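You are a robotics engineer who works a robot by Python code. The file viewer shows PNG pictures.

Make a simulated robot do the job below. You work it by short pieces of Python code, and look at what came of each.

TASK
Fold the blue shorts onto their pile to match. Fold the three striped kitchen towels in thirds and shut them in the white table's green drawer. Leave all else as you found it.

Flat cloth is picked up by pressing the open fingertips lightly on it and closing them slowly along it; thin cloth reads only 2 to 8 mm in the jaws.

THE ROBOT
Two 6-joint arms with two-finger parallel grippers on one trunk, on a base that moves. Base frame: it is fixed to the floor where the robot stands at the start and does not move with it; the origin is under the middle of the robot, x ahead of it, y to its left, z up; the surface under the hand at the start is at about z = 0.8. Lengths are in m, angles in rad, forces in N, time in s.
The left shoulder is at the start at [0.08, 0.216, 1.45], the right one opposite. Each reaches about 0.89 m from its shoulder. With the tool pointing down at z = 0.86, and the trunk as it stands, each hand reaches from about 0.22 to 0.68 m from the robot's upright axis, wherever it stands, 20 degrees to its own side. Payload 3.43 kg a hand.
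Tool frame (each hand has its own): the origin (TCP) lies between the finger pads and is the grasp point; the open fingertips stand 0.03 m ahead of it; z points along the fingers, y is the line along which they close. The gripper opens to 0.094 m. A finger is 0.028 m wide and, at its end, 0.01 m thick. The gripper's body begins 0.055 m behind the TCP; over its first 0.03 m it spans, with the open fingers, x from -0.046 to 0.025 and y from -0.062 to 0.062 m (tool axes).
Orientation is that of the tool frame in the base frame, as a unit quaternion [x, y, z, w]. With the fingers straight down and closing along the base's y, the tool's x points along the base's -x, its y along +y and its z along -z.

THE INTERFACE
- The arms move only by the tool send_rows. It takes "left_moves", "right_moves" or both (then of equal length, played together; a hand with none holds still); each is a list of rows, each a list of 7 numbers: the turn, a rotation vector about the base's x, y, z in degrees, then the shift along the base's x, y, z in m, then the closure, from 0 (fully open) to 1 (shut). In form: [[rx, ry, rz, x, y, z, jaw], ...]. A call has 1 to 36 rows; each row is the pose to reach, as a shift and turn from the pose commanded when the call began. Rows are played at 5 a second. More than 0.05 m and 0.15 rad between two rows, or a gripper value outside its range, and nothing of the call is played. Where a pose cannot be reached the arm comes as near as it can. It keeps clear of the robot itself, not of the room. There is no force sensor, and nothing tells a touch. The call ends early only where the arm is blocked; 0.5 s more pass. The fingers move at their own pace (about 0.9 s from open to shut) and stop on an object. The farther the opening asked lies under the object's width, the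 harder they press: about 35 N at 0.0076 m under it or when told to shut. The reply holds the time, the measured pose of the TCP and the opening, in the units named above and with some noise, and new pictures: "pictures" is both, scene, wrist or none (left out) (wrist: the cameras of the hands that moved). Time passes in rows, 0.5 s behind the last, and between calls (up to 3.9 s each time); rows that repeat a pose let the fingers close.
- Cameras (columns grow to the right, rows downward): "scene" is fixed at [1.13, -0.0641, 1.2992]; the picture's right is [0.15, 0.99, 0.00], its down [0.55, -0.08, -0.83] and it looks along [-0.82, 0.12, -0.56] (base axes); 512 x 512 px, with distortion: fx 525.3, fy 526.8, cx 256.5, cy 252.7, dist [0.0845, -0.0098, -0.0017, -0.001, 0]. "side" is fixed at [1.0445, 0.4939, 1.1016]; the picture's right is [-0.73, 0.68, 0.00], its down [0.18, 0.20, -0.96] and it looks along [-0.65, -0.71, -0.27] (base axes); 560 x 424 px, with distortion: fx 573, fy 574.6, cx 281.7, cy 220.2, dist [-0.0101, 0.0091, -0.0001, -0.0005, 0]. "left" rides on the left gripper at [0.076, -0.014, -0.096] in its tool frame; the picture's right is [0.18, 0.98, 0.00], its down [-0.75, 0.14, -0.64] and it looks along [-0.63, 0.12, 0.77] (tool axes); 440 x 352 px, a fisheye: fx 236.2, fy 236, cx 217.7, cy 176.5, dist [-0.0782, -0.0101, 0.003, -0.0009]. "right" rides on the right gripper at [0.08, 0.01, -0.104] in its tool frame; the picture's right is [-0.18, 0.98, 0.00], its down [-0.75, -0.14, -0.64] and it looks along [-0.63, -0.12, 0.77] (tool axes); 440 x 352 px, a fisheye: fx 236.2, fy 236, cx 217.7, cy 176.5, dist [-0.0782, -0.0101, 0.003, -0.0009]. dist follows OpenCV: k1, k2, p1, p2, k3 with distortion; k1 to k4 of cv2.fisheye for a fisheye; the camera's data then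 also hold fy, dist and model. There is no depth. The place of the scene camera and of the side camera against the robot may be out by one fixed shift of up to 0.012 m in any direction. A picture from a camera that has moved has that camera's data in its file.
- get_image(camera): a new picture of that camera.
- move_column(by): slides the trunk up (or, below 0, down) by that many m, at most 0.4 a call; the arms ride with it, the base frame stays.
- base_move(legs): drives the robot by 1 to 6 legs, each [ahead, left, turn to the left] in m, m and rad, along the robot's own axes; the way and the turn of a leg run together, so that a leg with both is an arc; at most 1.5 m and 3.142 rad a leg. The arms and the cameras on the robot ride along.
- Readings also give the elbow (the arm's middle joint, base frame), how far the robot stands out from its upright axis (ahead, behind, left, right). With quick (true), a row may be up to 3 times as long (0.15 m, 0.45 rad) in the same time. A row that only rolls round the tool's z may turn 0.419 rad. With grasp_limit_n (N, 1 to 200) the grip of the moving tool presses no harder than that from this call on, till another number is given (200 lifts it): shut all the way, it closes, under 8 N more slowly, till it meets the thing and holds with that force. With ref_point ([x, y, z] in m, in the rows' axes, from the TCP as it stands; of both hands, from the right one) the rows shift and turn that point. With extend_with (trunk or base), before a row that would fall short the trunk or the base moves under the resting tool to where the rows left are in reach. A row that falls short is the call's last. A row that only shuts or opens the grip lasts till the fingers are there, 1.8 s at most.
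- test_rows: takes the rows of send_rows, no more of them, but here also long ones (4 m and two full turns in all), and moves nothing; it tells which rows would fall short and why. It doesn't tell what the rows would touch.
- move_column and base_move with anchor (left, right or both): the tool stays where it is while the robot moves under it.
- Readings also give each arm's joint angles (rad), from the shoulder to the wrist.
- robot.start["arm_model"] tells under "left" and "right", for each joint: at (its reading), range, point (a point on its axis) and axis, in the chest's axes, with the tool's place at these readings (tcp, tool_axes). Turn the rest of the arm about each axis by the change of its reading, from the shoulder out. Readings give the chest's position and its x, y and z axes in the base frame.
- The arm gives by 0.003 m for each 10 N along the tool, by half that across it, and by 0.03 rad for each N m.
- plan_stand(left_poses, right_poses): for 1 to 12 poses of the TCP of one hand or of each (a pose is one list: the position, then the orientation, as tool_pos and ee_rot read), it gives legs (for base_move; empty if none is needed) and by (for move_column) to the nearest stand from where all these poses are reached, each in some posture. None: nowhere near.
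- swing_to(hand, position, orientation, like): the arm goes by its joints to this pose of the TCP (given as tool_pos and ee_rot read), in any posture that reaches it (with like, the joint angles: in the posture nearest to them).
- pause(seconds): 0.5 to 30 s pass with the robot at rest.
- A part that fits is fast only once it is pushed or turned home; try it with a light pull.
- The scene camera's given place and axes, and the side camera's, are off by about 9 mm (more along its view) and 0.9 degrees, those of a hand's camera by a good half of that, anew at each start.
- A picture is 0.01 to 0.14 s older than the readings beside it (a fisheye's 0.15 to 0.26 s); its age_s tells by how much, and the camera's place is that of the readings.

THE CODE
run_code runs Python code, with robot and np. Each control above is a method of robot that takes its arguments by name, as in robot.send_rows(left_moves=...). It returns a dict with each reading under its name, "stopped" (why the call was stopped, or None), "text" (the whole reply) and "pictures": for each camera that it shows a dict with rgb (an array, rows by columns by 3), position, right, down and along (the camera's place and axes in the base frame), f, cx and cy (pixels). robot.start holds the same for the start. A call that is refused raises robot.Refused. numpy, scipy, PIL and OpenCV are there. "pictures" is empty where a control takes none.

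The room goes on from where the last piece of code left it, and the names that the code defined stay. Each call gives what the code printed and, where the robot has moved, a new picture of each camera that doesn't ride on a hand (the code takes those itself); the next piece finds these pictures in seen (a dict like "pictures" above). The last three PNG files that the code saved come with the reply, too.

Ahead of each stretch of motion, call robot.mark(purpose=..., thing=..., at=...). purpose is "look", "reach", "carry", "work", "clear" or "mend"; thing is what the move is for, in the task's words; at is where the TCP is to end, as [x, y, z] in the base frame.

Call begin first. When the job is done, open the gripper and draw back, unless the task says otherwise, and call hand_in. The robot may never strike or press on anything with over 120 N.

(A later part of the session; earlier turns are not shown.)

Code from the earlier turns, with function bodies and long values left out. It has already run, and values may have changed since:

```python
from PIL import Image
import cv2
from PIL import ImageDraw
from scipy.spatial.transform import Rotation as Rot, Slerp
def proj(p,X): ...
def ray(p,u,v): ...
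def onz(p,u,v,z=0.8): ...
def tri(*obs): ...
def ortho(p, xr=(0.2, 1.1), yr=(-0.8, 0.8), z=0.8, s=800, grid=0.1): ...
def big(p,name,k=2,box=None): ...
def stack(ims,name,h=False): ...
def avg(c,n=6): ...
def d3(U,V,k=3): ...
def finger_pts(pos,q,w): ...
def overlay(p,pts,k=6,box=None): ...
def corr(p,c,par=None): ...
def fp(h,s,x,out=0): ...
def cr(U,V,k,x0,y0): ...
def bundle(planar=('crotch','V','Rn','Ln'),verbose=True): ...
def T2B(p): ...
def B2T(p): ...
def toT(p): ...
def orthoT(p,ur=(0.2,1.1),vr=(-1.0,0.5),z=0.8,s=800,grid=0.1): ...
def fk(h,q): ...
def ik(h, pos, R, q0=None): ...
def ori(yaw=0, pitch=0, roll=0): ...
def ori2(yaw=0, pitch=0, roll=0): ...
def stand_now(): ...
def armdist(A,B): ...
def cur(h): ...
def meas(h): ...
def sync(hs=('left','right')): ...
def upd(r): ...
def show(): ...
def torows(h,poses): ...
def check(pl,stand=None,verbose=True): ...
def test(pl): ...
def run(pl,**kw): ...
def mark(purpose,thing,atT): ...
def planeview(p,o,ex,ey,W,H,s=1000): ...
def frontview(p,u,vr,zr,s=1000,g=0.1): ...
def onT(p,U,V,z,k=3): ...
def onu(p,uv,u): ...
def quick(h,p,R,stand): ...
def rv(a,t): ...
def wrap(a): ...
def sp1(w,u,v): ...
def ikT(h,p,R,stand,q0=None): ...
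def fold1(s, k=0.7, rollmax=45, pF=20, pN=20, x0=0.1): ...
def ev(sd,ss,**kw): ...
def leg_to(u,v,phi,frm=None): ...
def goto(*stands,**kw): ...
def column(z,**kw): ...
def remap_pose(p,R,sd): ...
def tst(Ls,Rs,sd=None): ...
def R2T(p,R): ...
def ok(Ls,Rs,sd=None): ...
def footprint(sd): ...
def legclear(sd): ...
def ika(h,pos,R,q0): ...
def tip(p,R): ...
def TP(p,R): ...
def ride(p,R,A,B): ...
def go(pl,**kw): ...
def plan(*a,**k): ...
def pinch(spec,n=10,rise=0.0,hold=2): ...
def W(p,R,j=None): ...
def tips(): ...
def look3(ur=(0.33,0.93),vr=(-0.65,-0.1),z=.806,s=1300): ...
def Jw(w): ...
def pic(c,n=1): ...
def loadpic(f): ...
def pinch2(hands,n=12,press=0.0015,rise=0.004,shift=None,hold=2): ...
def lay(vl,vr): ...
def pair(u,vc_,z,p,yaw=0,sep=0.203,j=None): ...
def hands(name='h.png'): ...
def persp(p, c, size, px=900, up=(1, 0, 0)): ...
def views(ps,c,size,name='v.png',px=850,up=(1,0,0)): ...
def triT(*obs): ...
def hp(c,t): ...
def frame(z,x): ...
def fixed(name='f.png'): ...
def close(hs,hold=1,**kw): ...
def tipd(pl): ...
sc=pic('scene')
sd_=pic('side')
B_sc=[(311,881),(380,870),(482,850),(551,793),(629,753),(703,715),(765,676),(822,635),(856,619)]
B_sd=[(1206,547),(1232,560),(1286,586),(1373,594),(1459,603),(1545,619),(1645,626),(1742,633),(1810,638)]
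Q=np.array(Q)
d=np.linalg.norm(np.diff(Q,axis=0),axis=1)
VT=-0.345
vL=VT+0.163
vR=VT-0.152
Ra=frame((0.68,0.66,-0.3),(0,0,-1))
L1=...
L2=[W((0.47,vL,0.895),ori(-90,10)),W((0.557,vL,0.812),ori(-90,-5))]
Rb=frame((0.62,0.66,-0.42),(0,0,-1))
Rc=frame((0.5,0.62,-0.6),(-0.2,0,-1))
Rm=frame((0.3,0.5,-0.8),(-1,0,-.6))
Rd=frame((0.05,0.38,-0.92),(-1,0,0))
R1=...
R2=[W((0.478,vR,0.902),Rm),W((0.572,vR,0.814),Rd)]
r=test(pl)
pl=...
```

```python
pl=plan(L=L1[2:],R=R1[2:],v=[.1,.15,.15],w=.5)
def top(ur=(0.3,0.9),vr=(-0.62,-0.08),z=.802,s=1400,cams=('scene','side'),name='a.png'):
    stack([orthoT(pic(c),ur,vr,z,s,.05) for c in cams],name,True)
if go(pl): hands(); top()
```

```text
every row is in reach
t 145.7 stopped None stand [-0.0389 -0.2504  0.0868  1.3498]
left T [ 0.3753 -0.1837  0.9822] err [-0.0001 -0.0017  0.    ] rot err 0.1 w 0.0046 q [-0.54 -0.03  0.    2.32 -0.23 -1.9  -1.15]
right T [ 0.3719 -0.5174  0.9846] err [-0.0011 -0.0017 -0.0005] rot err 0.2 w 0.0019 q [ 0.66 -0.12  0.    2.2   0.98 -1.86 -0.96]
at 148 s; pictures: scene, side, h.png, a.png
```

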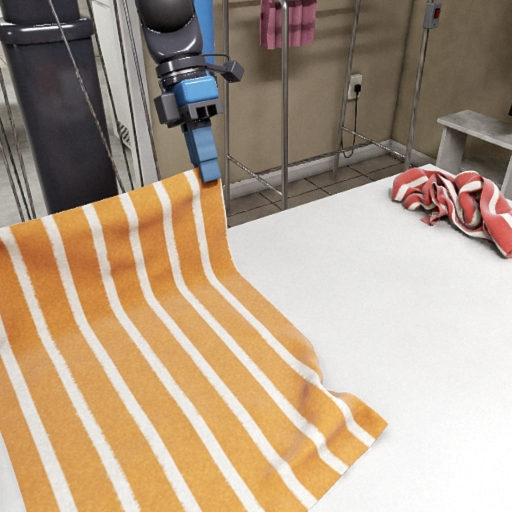

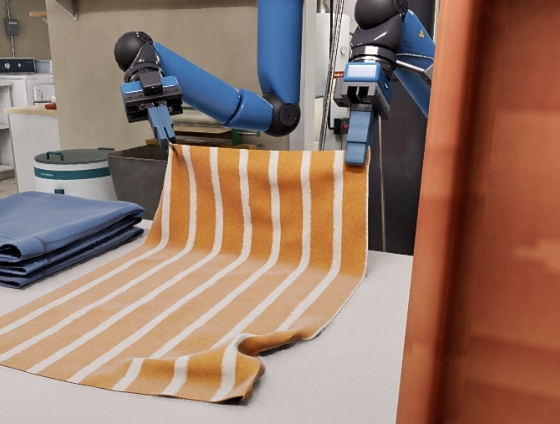

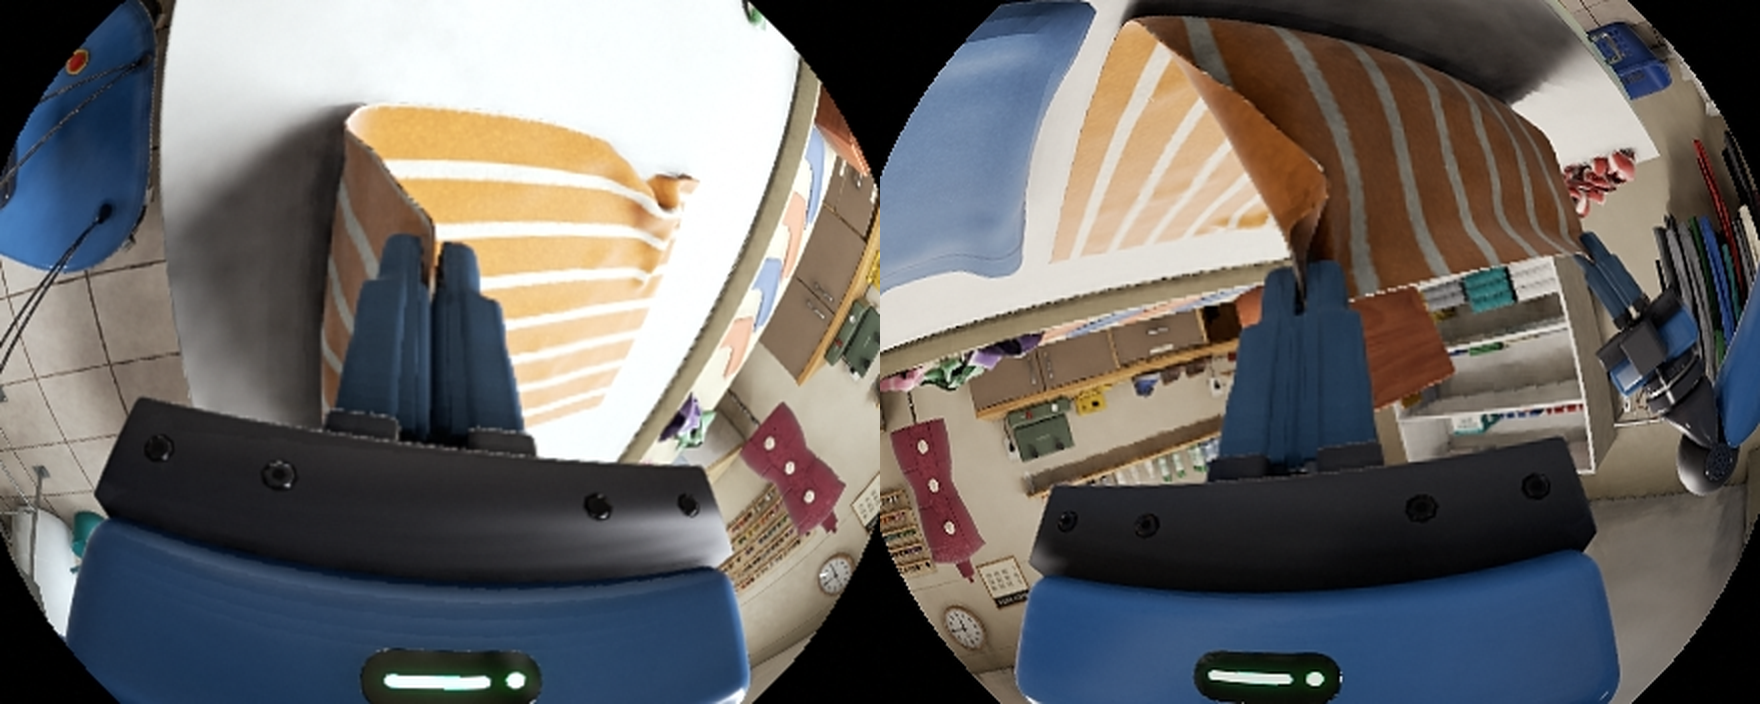

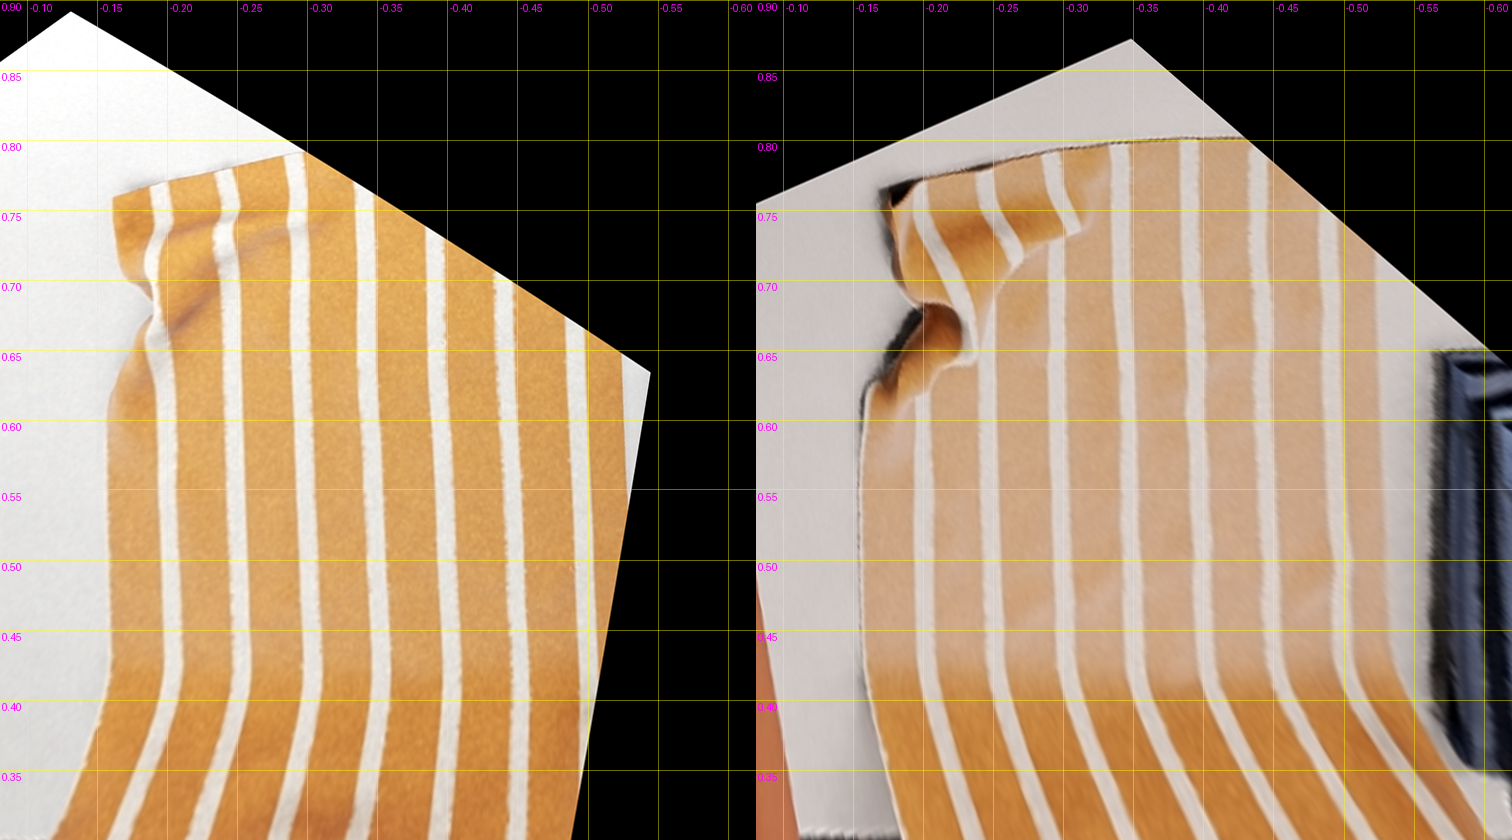

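```python
show(); tips()
print(stand_now())
import inspect
look3()
```

```text
t 145.7 stopped None stand [-0.0389 -0.2504  0.0868  1.3498]
left T [ 0.3753 -0.1837  0.9822] err [-0.0001 -0.0017  0.    ] rot err 0.1 w 0.0046 q [-0.54 -0.03  0.    2.32 -0.23 -1.9  -1.15]
right T [ 0.3719 -0.5174  0.9846] err [-0.0011 -0.0017 -0.0005] rot err 0.2 w 0.0019 q [ 0.66 -0.12  0.    2.2   0.98 -1.86 -0.96]
left tip [ 0.3879 -0.1837  0.955 ] z [ 0.4215  0.0001 -0.9068] y [ 0.9068 -0.0005  0.4215]
right tip [ 0.3869 -0.4988  0.9665] z [ 0.5002  0.6195 -0.605 ] y [-0.6996  0.7008  0.1393]
[-0.0389 -0.2504  0.0868  1.3498]
at 156 s; pictures: h.png, a.png, s.png
```

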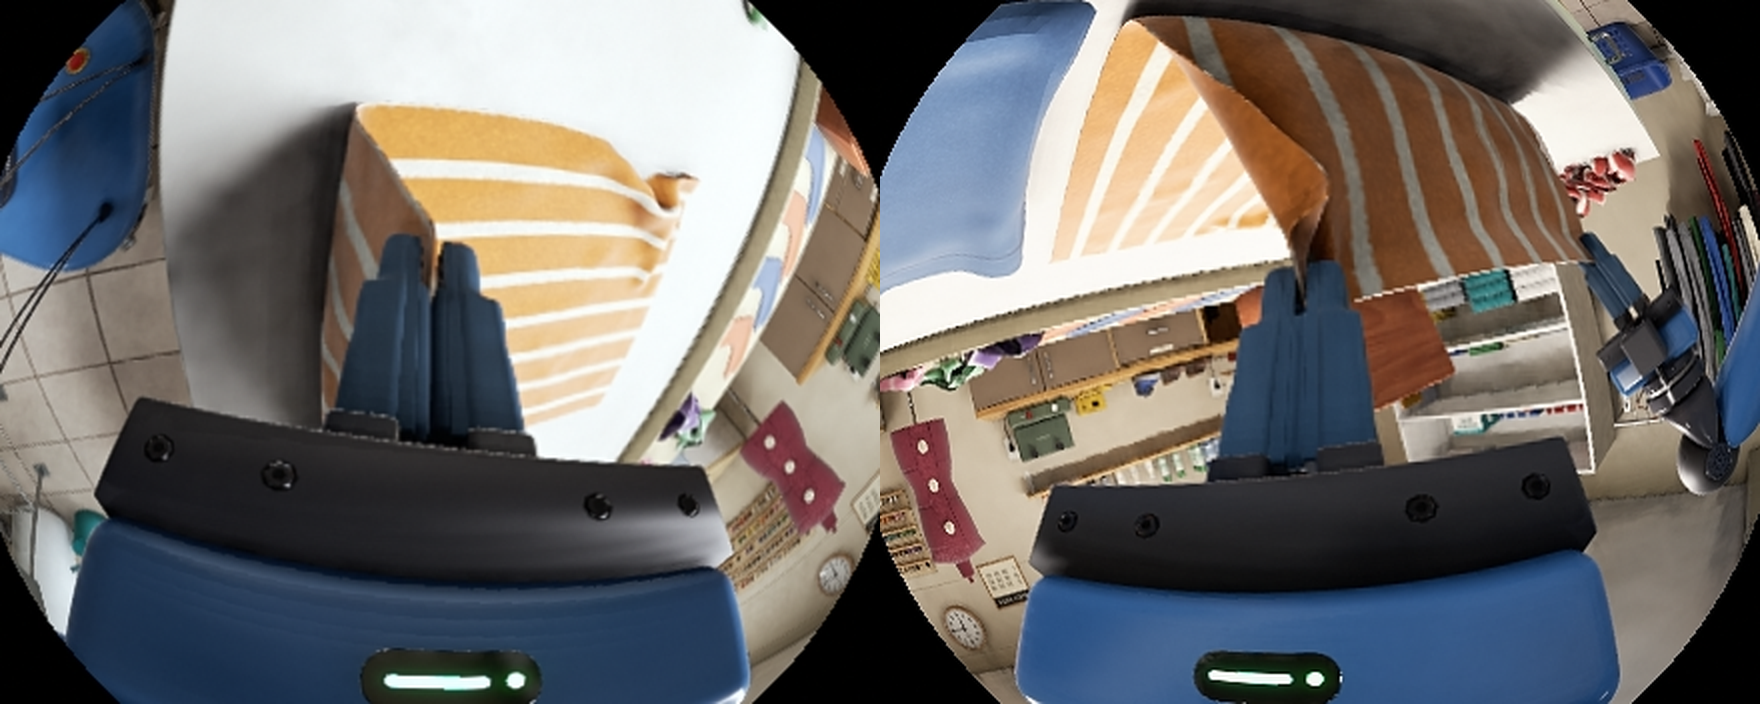

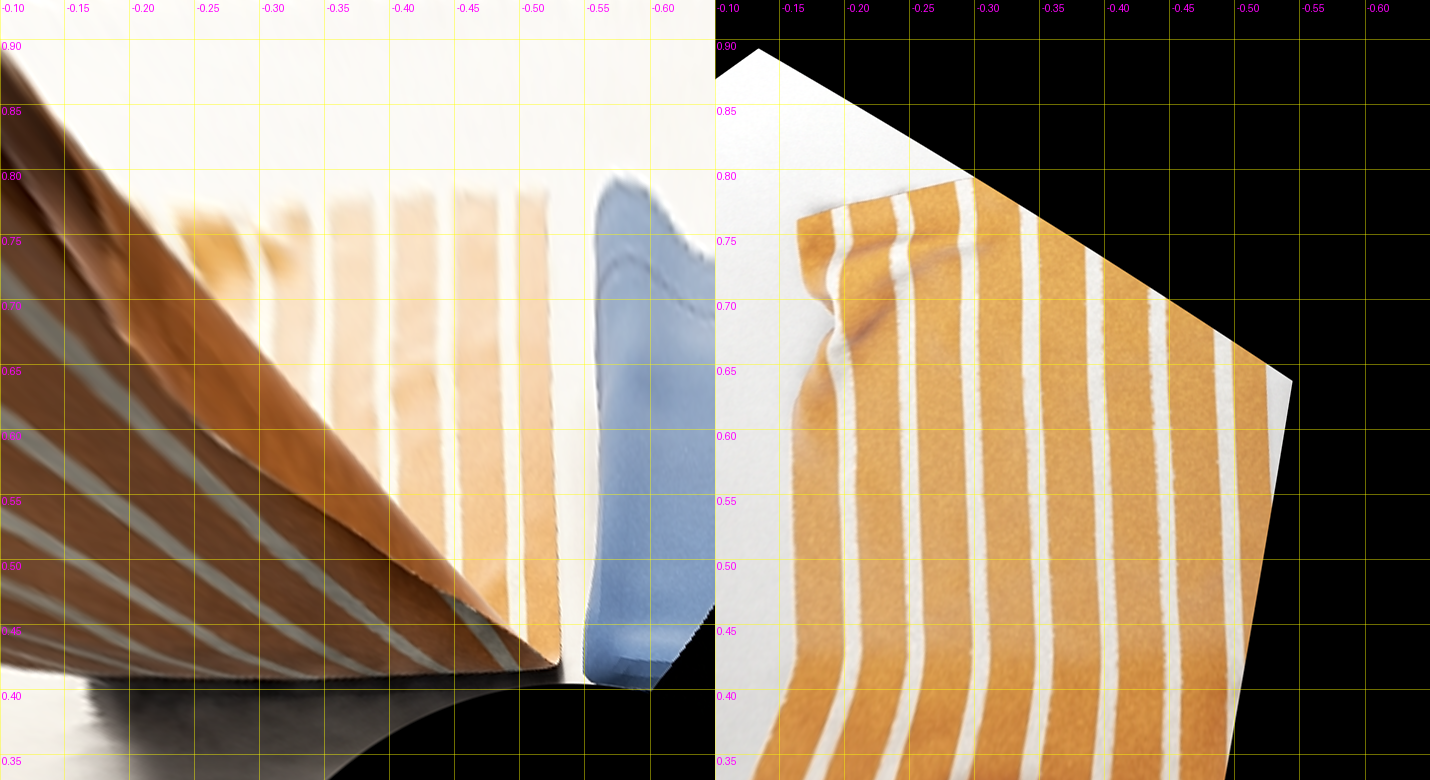

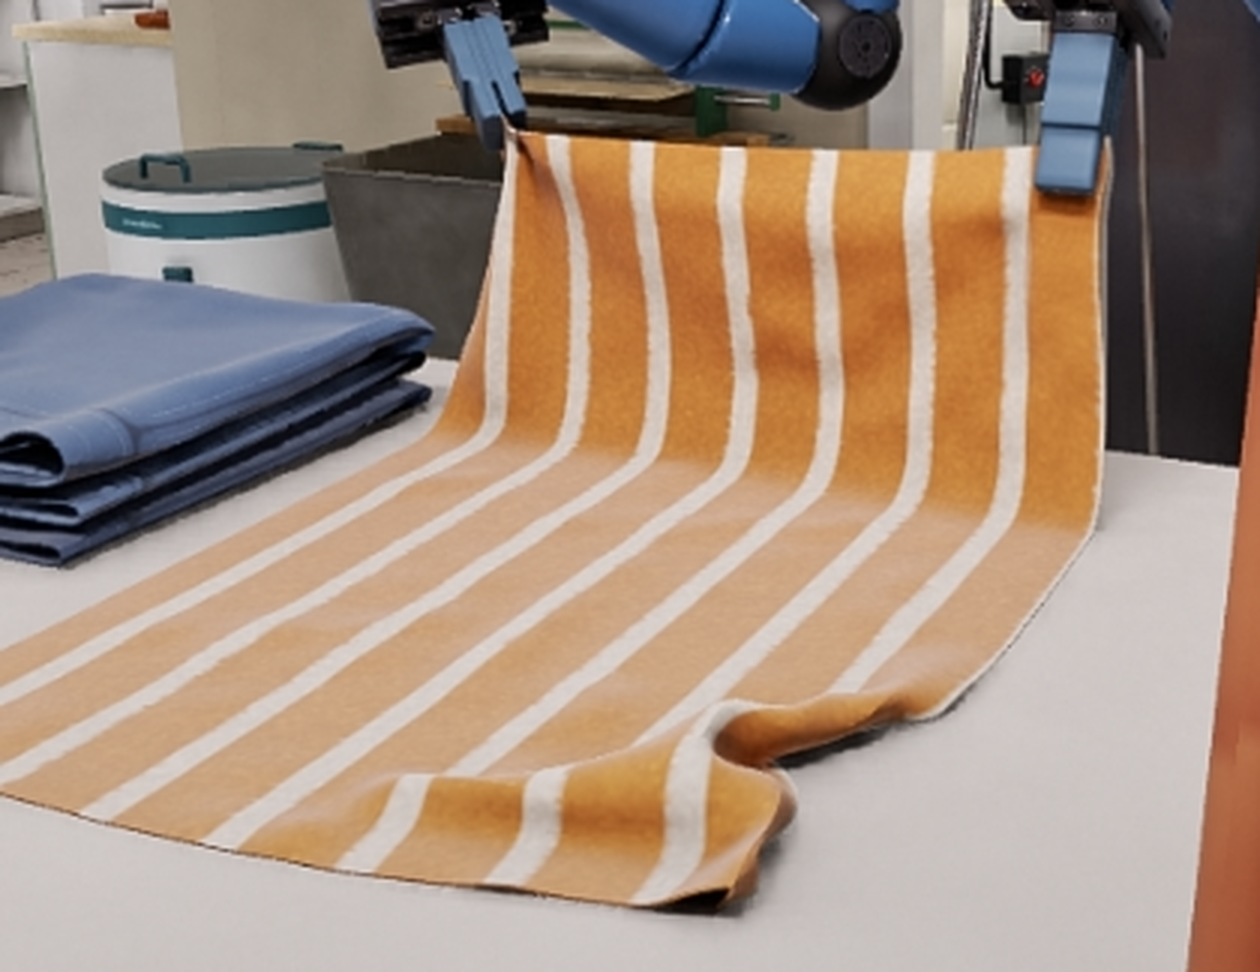

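```python
ps=[pic('scene',4),pic('side',4),pic('left',3)]
views(ps,(0.72,-0.19,0.81),0.22,'v.png',px=600,up=(0,0,1))
big(ps[0],'b.png',2)
```

```text
at 165 s; pictures: v.png, b.png
```

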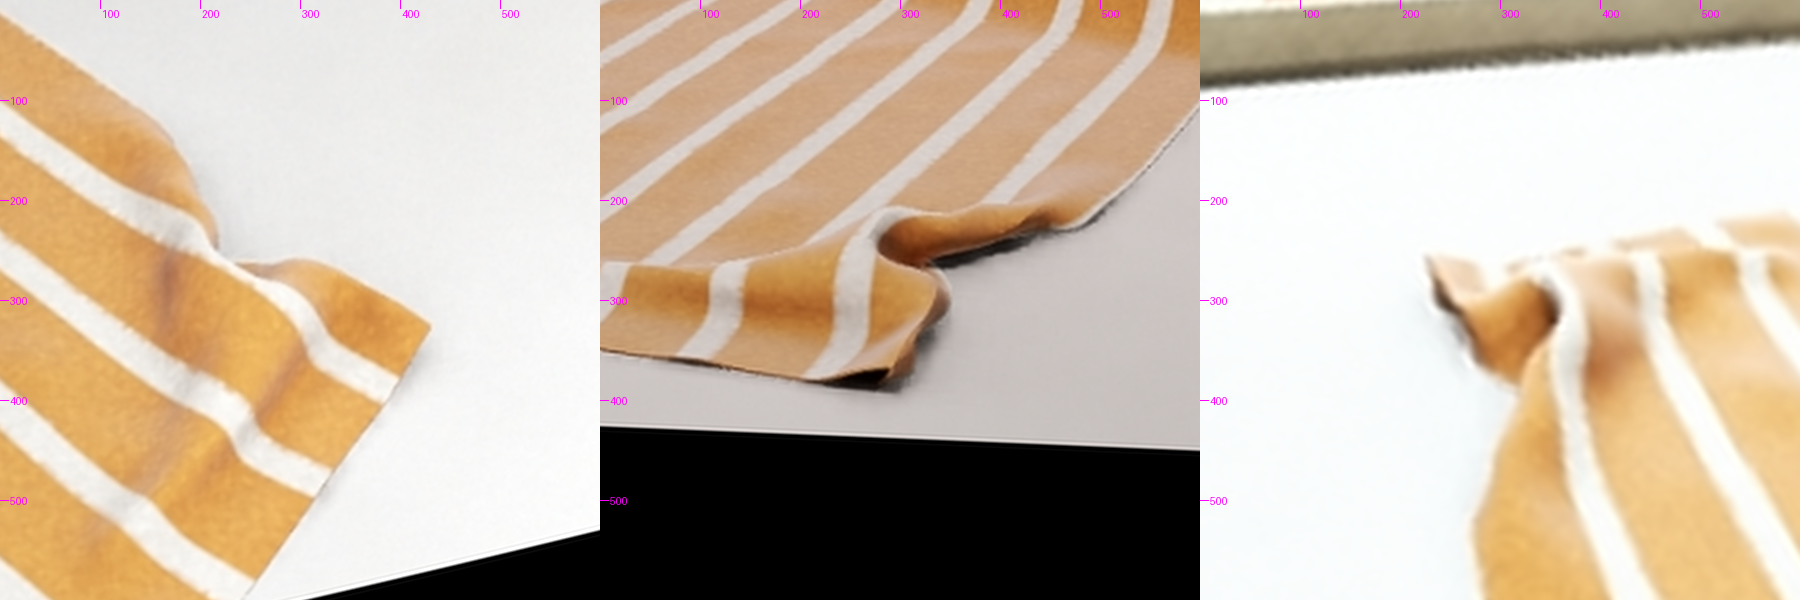

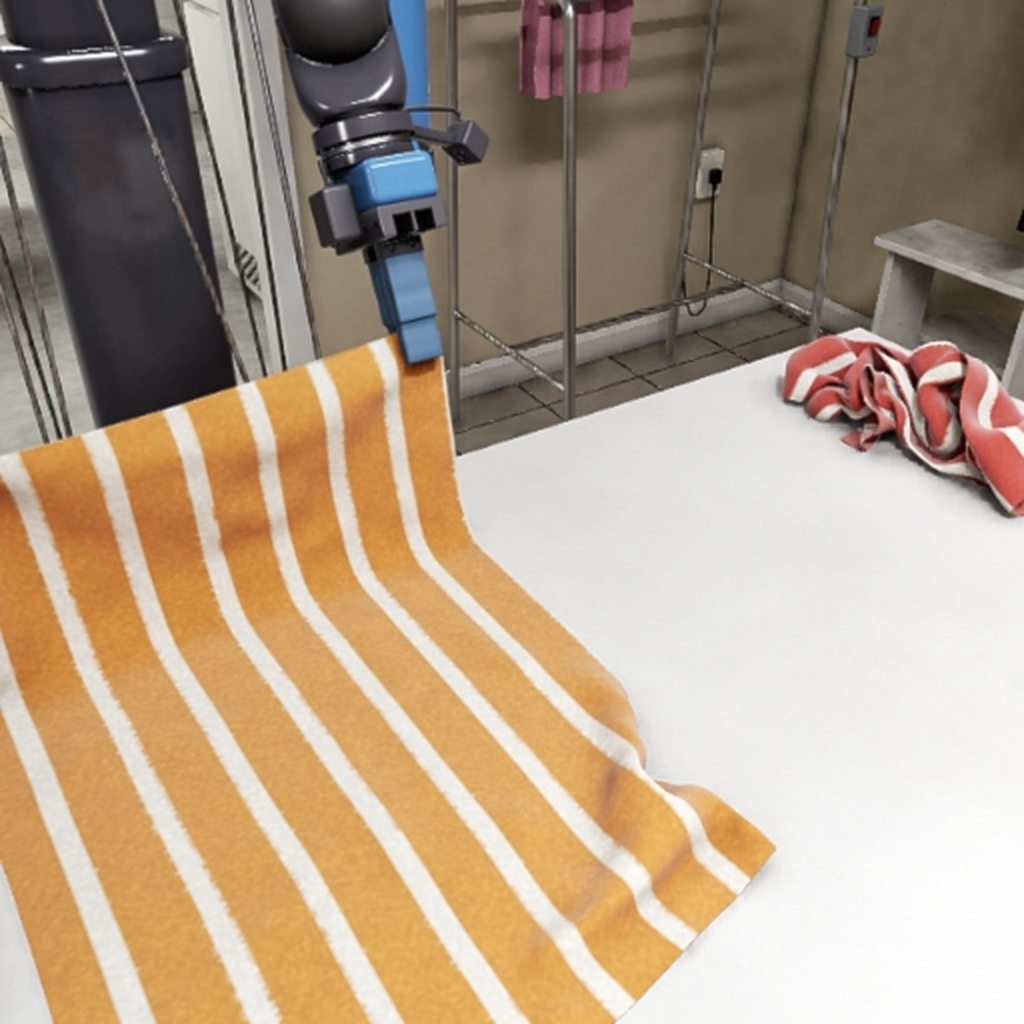

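```python
import builtins
def sideview(p,v,ur,zr,s=1500,g=0.05):
    Wd=int((ur[1]-ur[0])*s); H=int((zr[1]-zr[0])*s)
    uu=ur[0]+np.arange(Wd)/s; zz=zr[1]-np.arange(H)/s
    X=np.stack([np.tile(uu,(H,1)),np.full((H,Wd),v),np.tile(zz[:,None],(1,Wd))],-1)
    uv=proj(toT(p),X).astype(np.float32)
    im=Image.fromarray(cv2.remap(np.ascontiguousarray(p['rgb']),uv[...,0],uv[...,1],cv2.INTER_CUBIC))
    d=ImageDraw.Draw(im)
    for u in np.arange(np.ceil(ur[0]/g)*g,ur[1],g):
        x=(u-ur[0])*s; d.line([(x,0),(x,H)],fill=(255,255,0)); d.text((x+2,2),'%.2f'%u,fill=(255,0,255))
    for z in np.arange(np.ceil(zr[0]/g)*g,zr[1],g):
        y=(zr[1]-z)*s; d.line([(0,y),(Wd,y)],fill=(255,255,0)); d.text((2,y+2),'%.2f'%z,fill=(255,0,255))
    return im
stack([sideview(ps[1],-0.347,(0.33,0.86),(0.77,1.02),2400),sideview(ps[0],-0.347,(0.33,0.86),(0.77,1.02),2400)],'a.png')
```

```text
at 165 s; pictures: a.png
```

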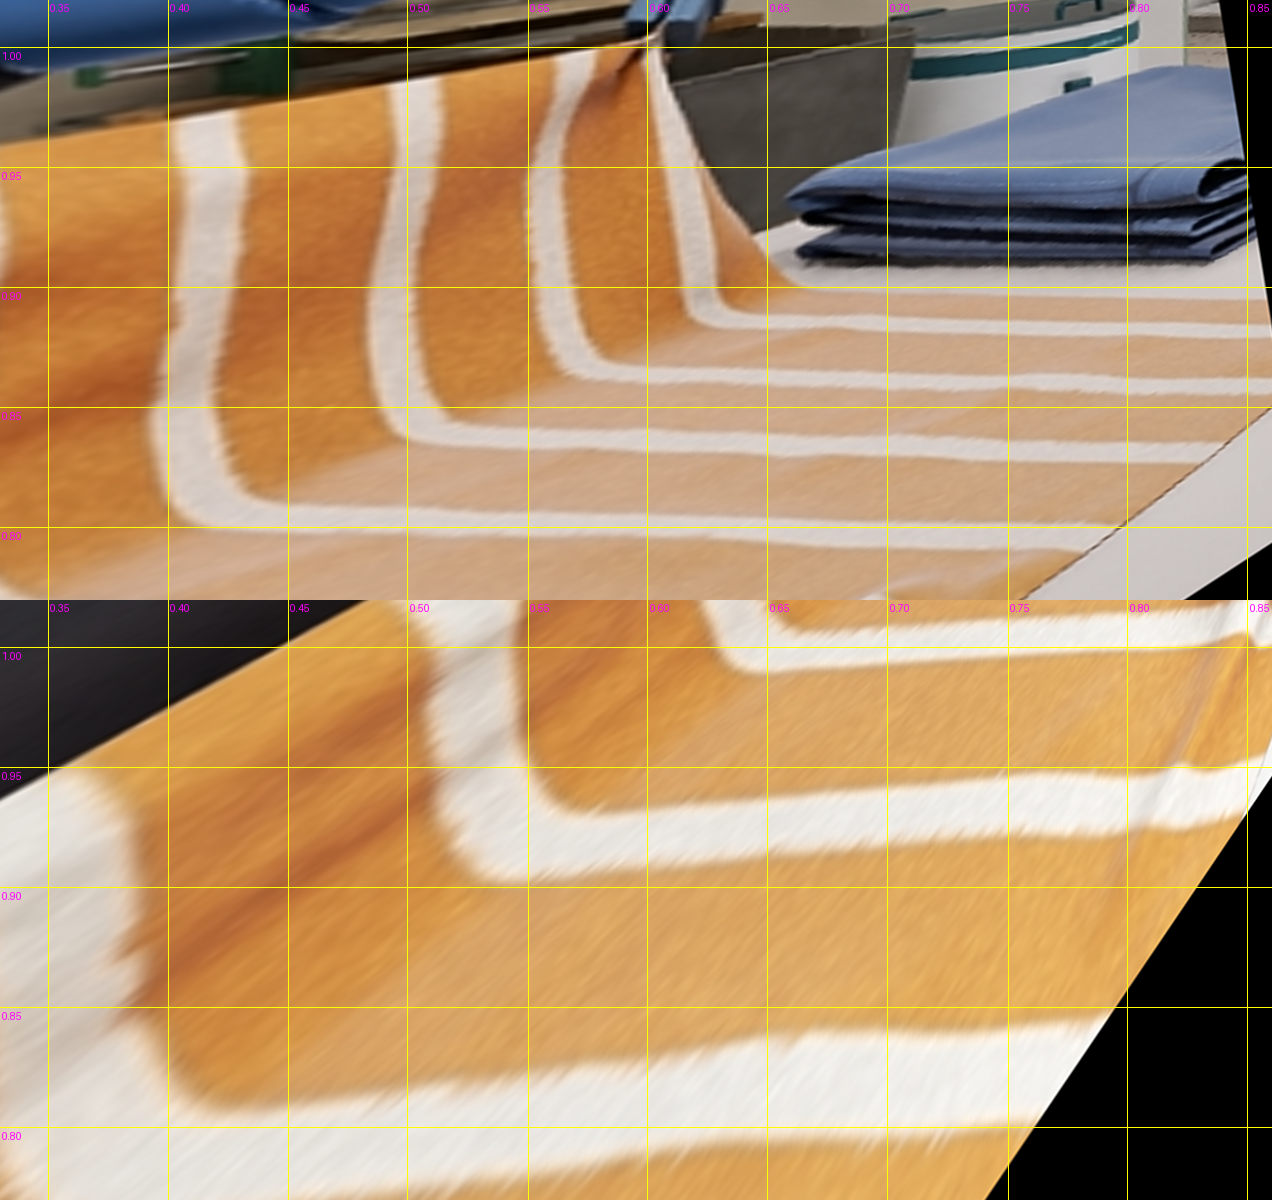

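```python
for n_,R_ in (('Rc',Rc),('Rm',Rm),('Rd',Rd)): print(n_, R_.apply([0,0,1]).round(2), R_.apply([0,1,0]).round(2), R_.apply([1,0,0]).round(2))
L2=[W((0.482,vL,0.890),ori(-90,10)),W((0.577,vL,0.812),ori(-90,-7))]
R2=[W((0.490,vR,0.897),Rm),W((0.590,vR-0.003,0.814),Rd)]
pl=plan(L=L2,R=R2,v=0.11)
check(pl); test(pl); print(tipd(pl))
```

```text
Rc [ 0.5   0.62 -0.6 ] [-0.7   0.7   0.14] [-0.51 -0.35 -0.79]
Rm [ 0.3   0.51 -0.81] [-0.26  0.86  0.44] [-0.92 -0.08 -0.39]
Rd [ 0.05  0.38 -0.92] [0.   0.92 0.38] [-1.    0.02 -0.05]
rows 15 ik err [0. 0.] at [0 0] arm dist 0.330 at 14 elbow z 0.986 dq 0.18 
  end q {'left': array([-0.26,  0.73,  0.  ,  0.76,  0.03, -1.62, -1.32]), 'right': array([ 0.23,  0.6 ,  0.  ,  0.97,  0.39, -1.6 , -0.21])}
every row is in reach
[0.315 0.315 0.315 0.315 0.315 0.315 0.315 0.316 0.316 0.317 0.317 0.318 0.318 0.318 0.318]
at 170 s; pictures: scene, side
```

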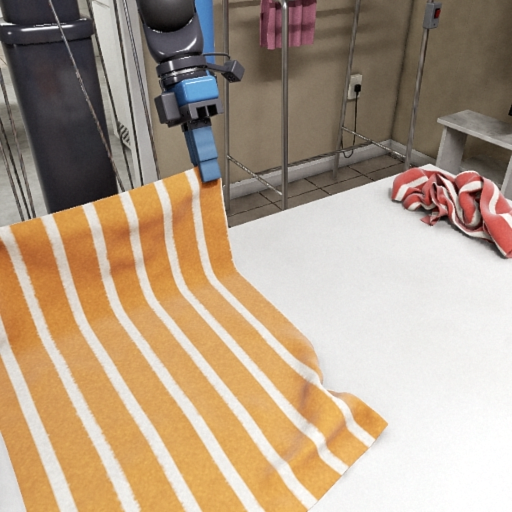

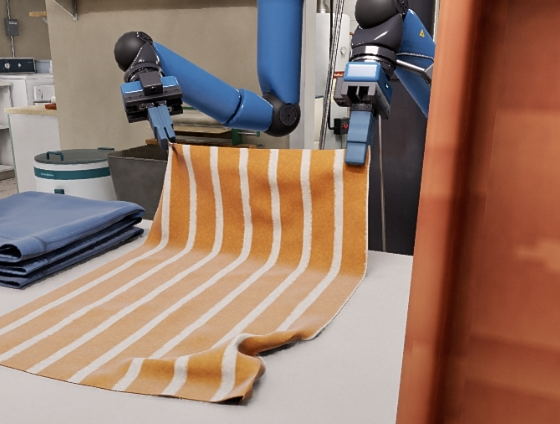

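```python
Rd=ori(0,0,17)
print(Rd.apply([0,0,1]).round(2))
R2=[W((0.490,vR,0.897),Rm),W((0.590,vR-0.003,0.813),Rd)]
pl=plan(L=L2,R=R2,v=0.11)
mark('work','orange kitchen towel',L2[-1][0])
go(pl); tips()
look3()
```

```text
[ 0.    0.29 -0.96]
every row is in reach
t 174.2 stopped None stand [-0.0391 -0.2504  0.0868  1.3498]
left T [ 0.5806 -0.184   0.842 ] err [-0.0001 -0.002   0.0002] rot err 0.4 w 0.0046 q [-0.26  0.73  0.    0.77  0.03 -1.62 -1.32]
right T [ 0.5894 -0.51    0.8412] err [-0.0006 -0.0012 -0.0005] rot err 0.4 w 0.0019 q [ 0.18  0.62  0.    0.94  0.3  -1.62 -0.18]
left tip [ 0.577  -0.1839  0.8122] z [-0.1174  0.0038 -0.9931] y [ 0.9931 -0.002  -0.1174]
right tip [ 0.5894 -0.5011  0.8126] z [ 0.0005  0.2967 -0.955 ] y [0.0042 0.955  0.2967]
at 178 s; pictures: scene, side, h.png, a.png, s.png
```

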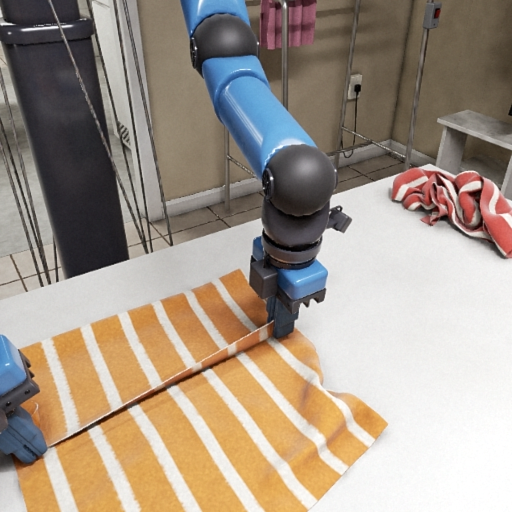

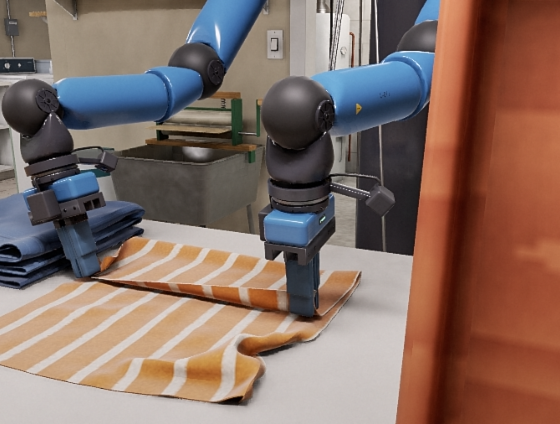

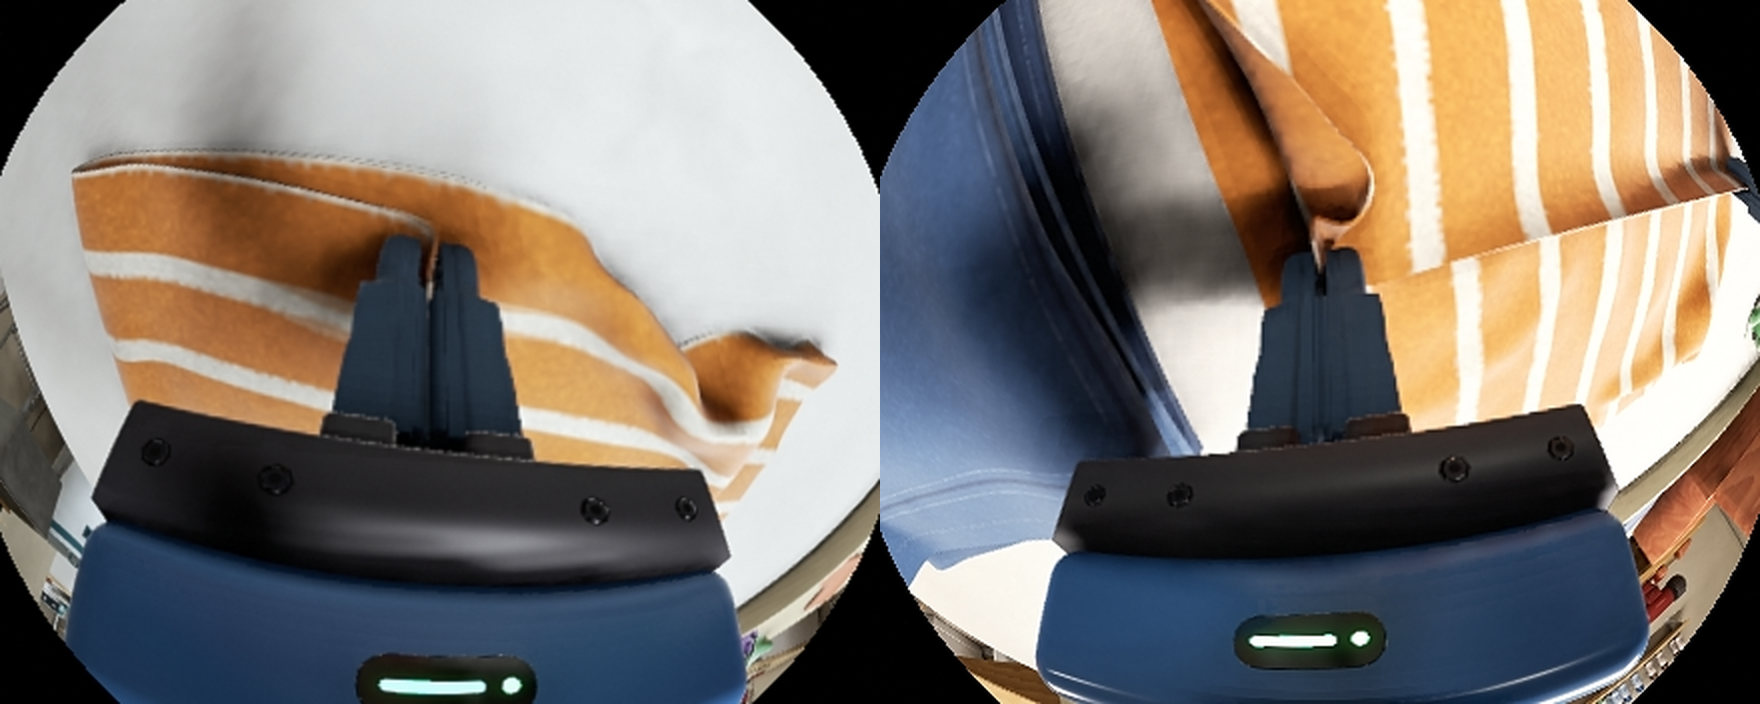

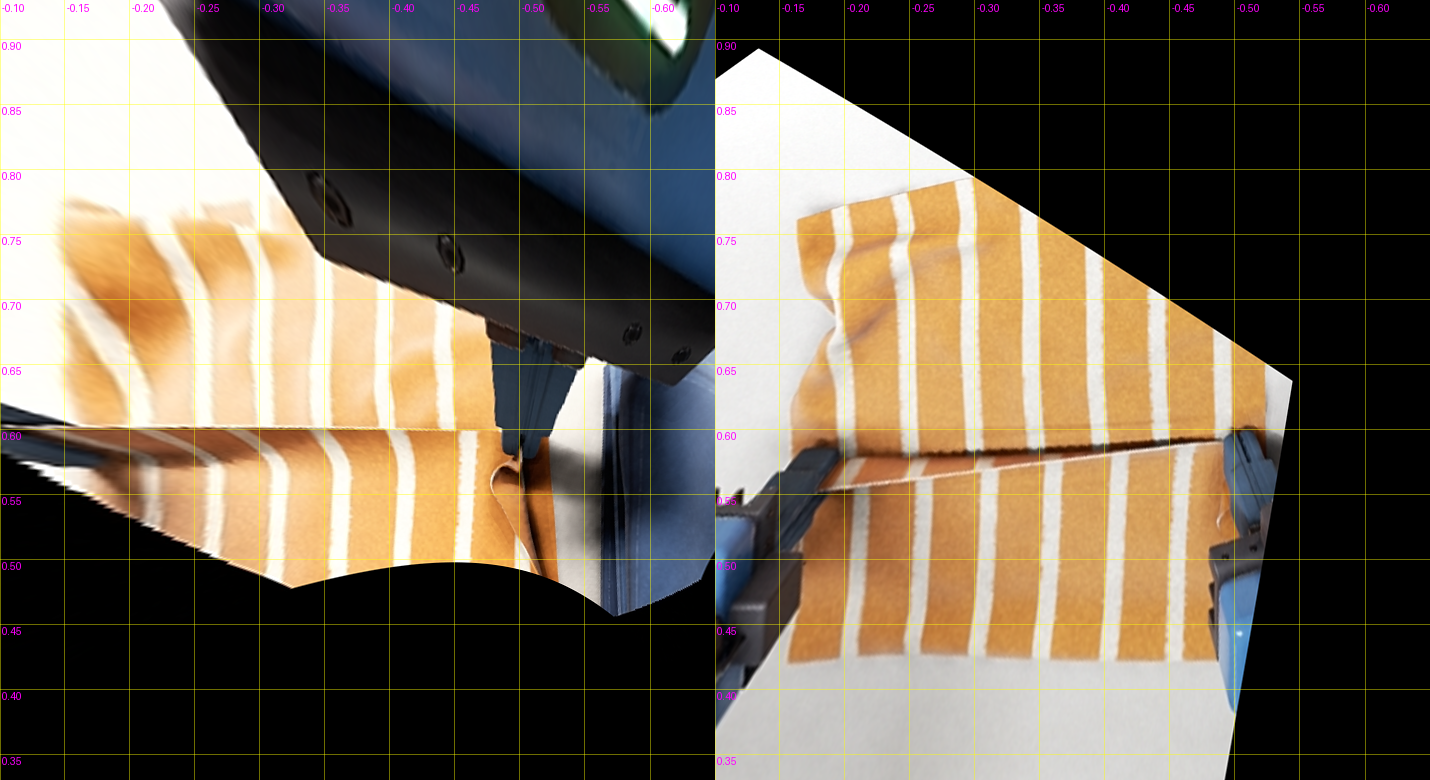

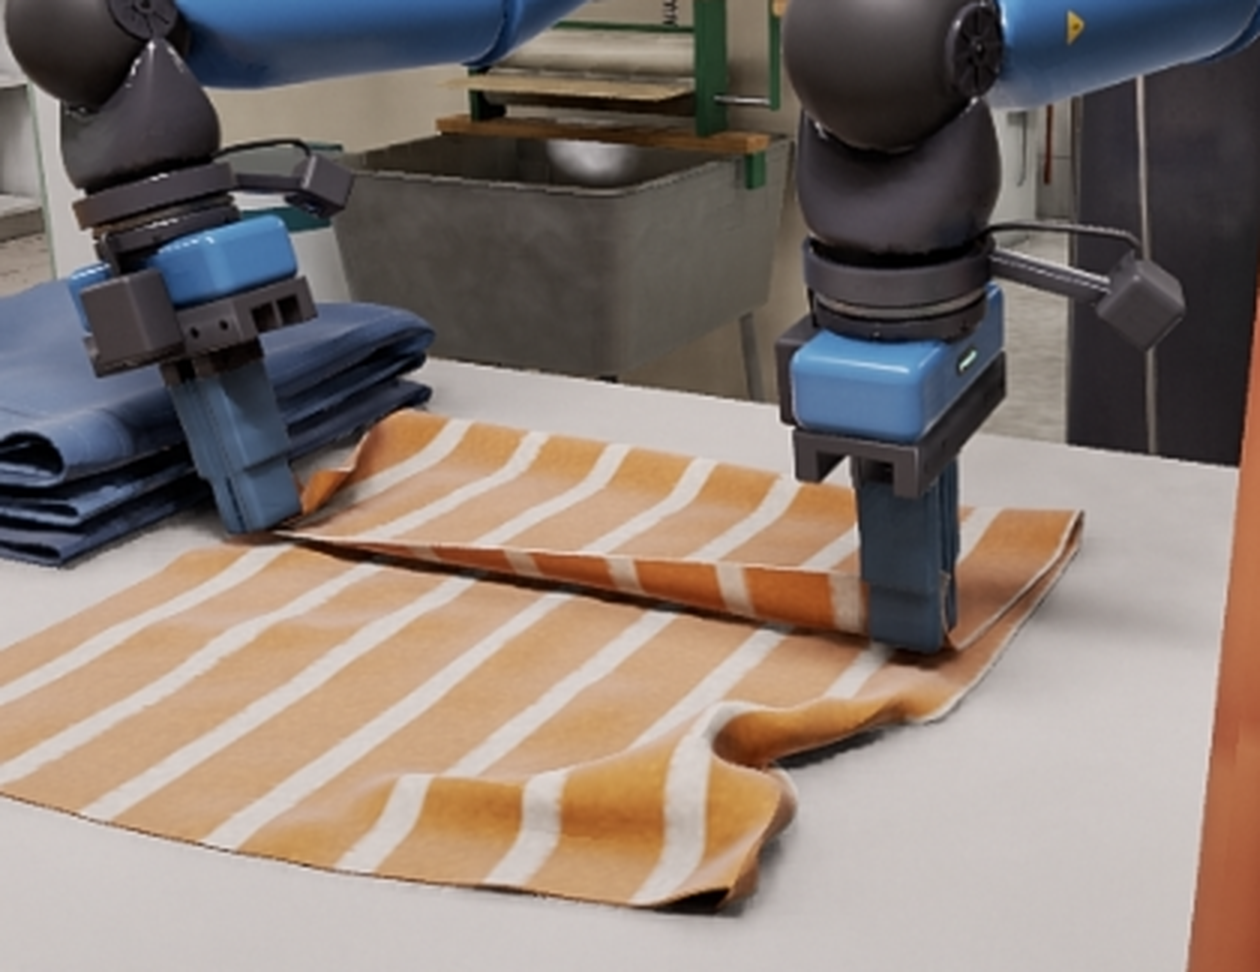

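```python
ps=[pic('scene',4),pic('side',4),pic('right',4)]
views(ps,(0.56,-0.50,0.815),0.14,'v.png',px=620,up=(0,0,1))
big(ps[2],'b.png',6,(120,0,320,170))
```

```text
at 188 s; pictures: v.png, b.png
```

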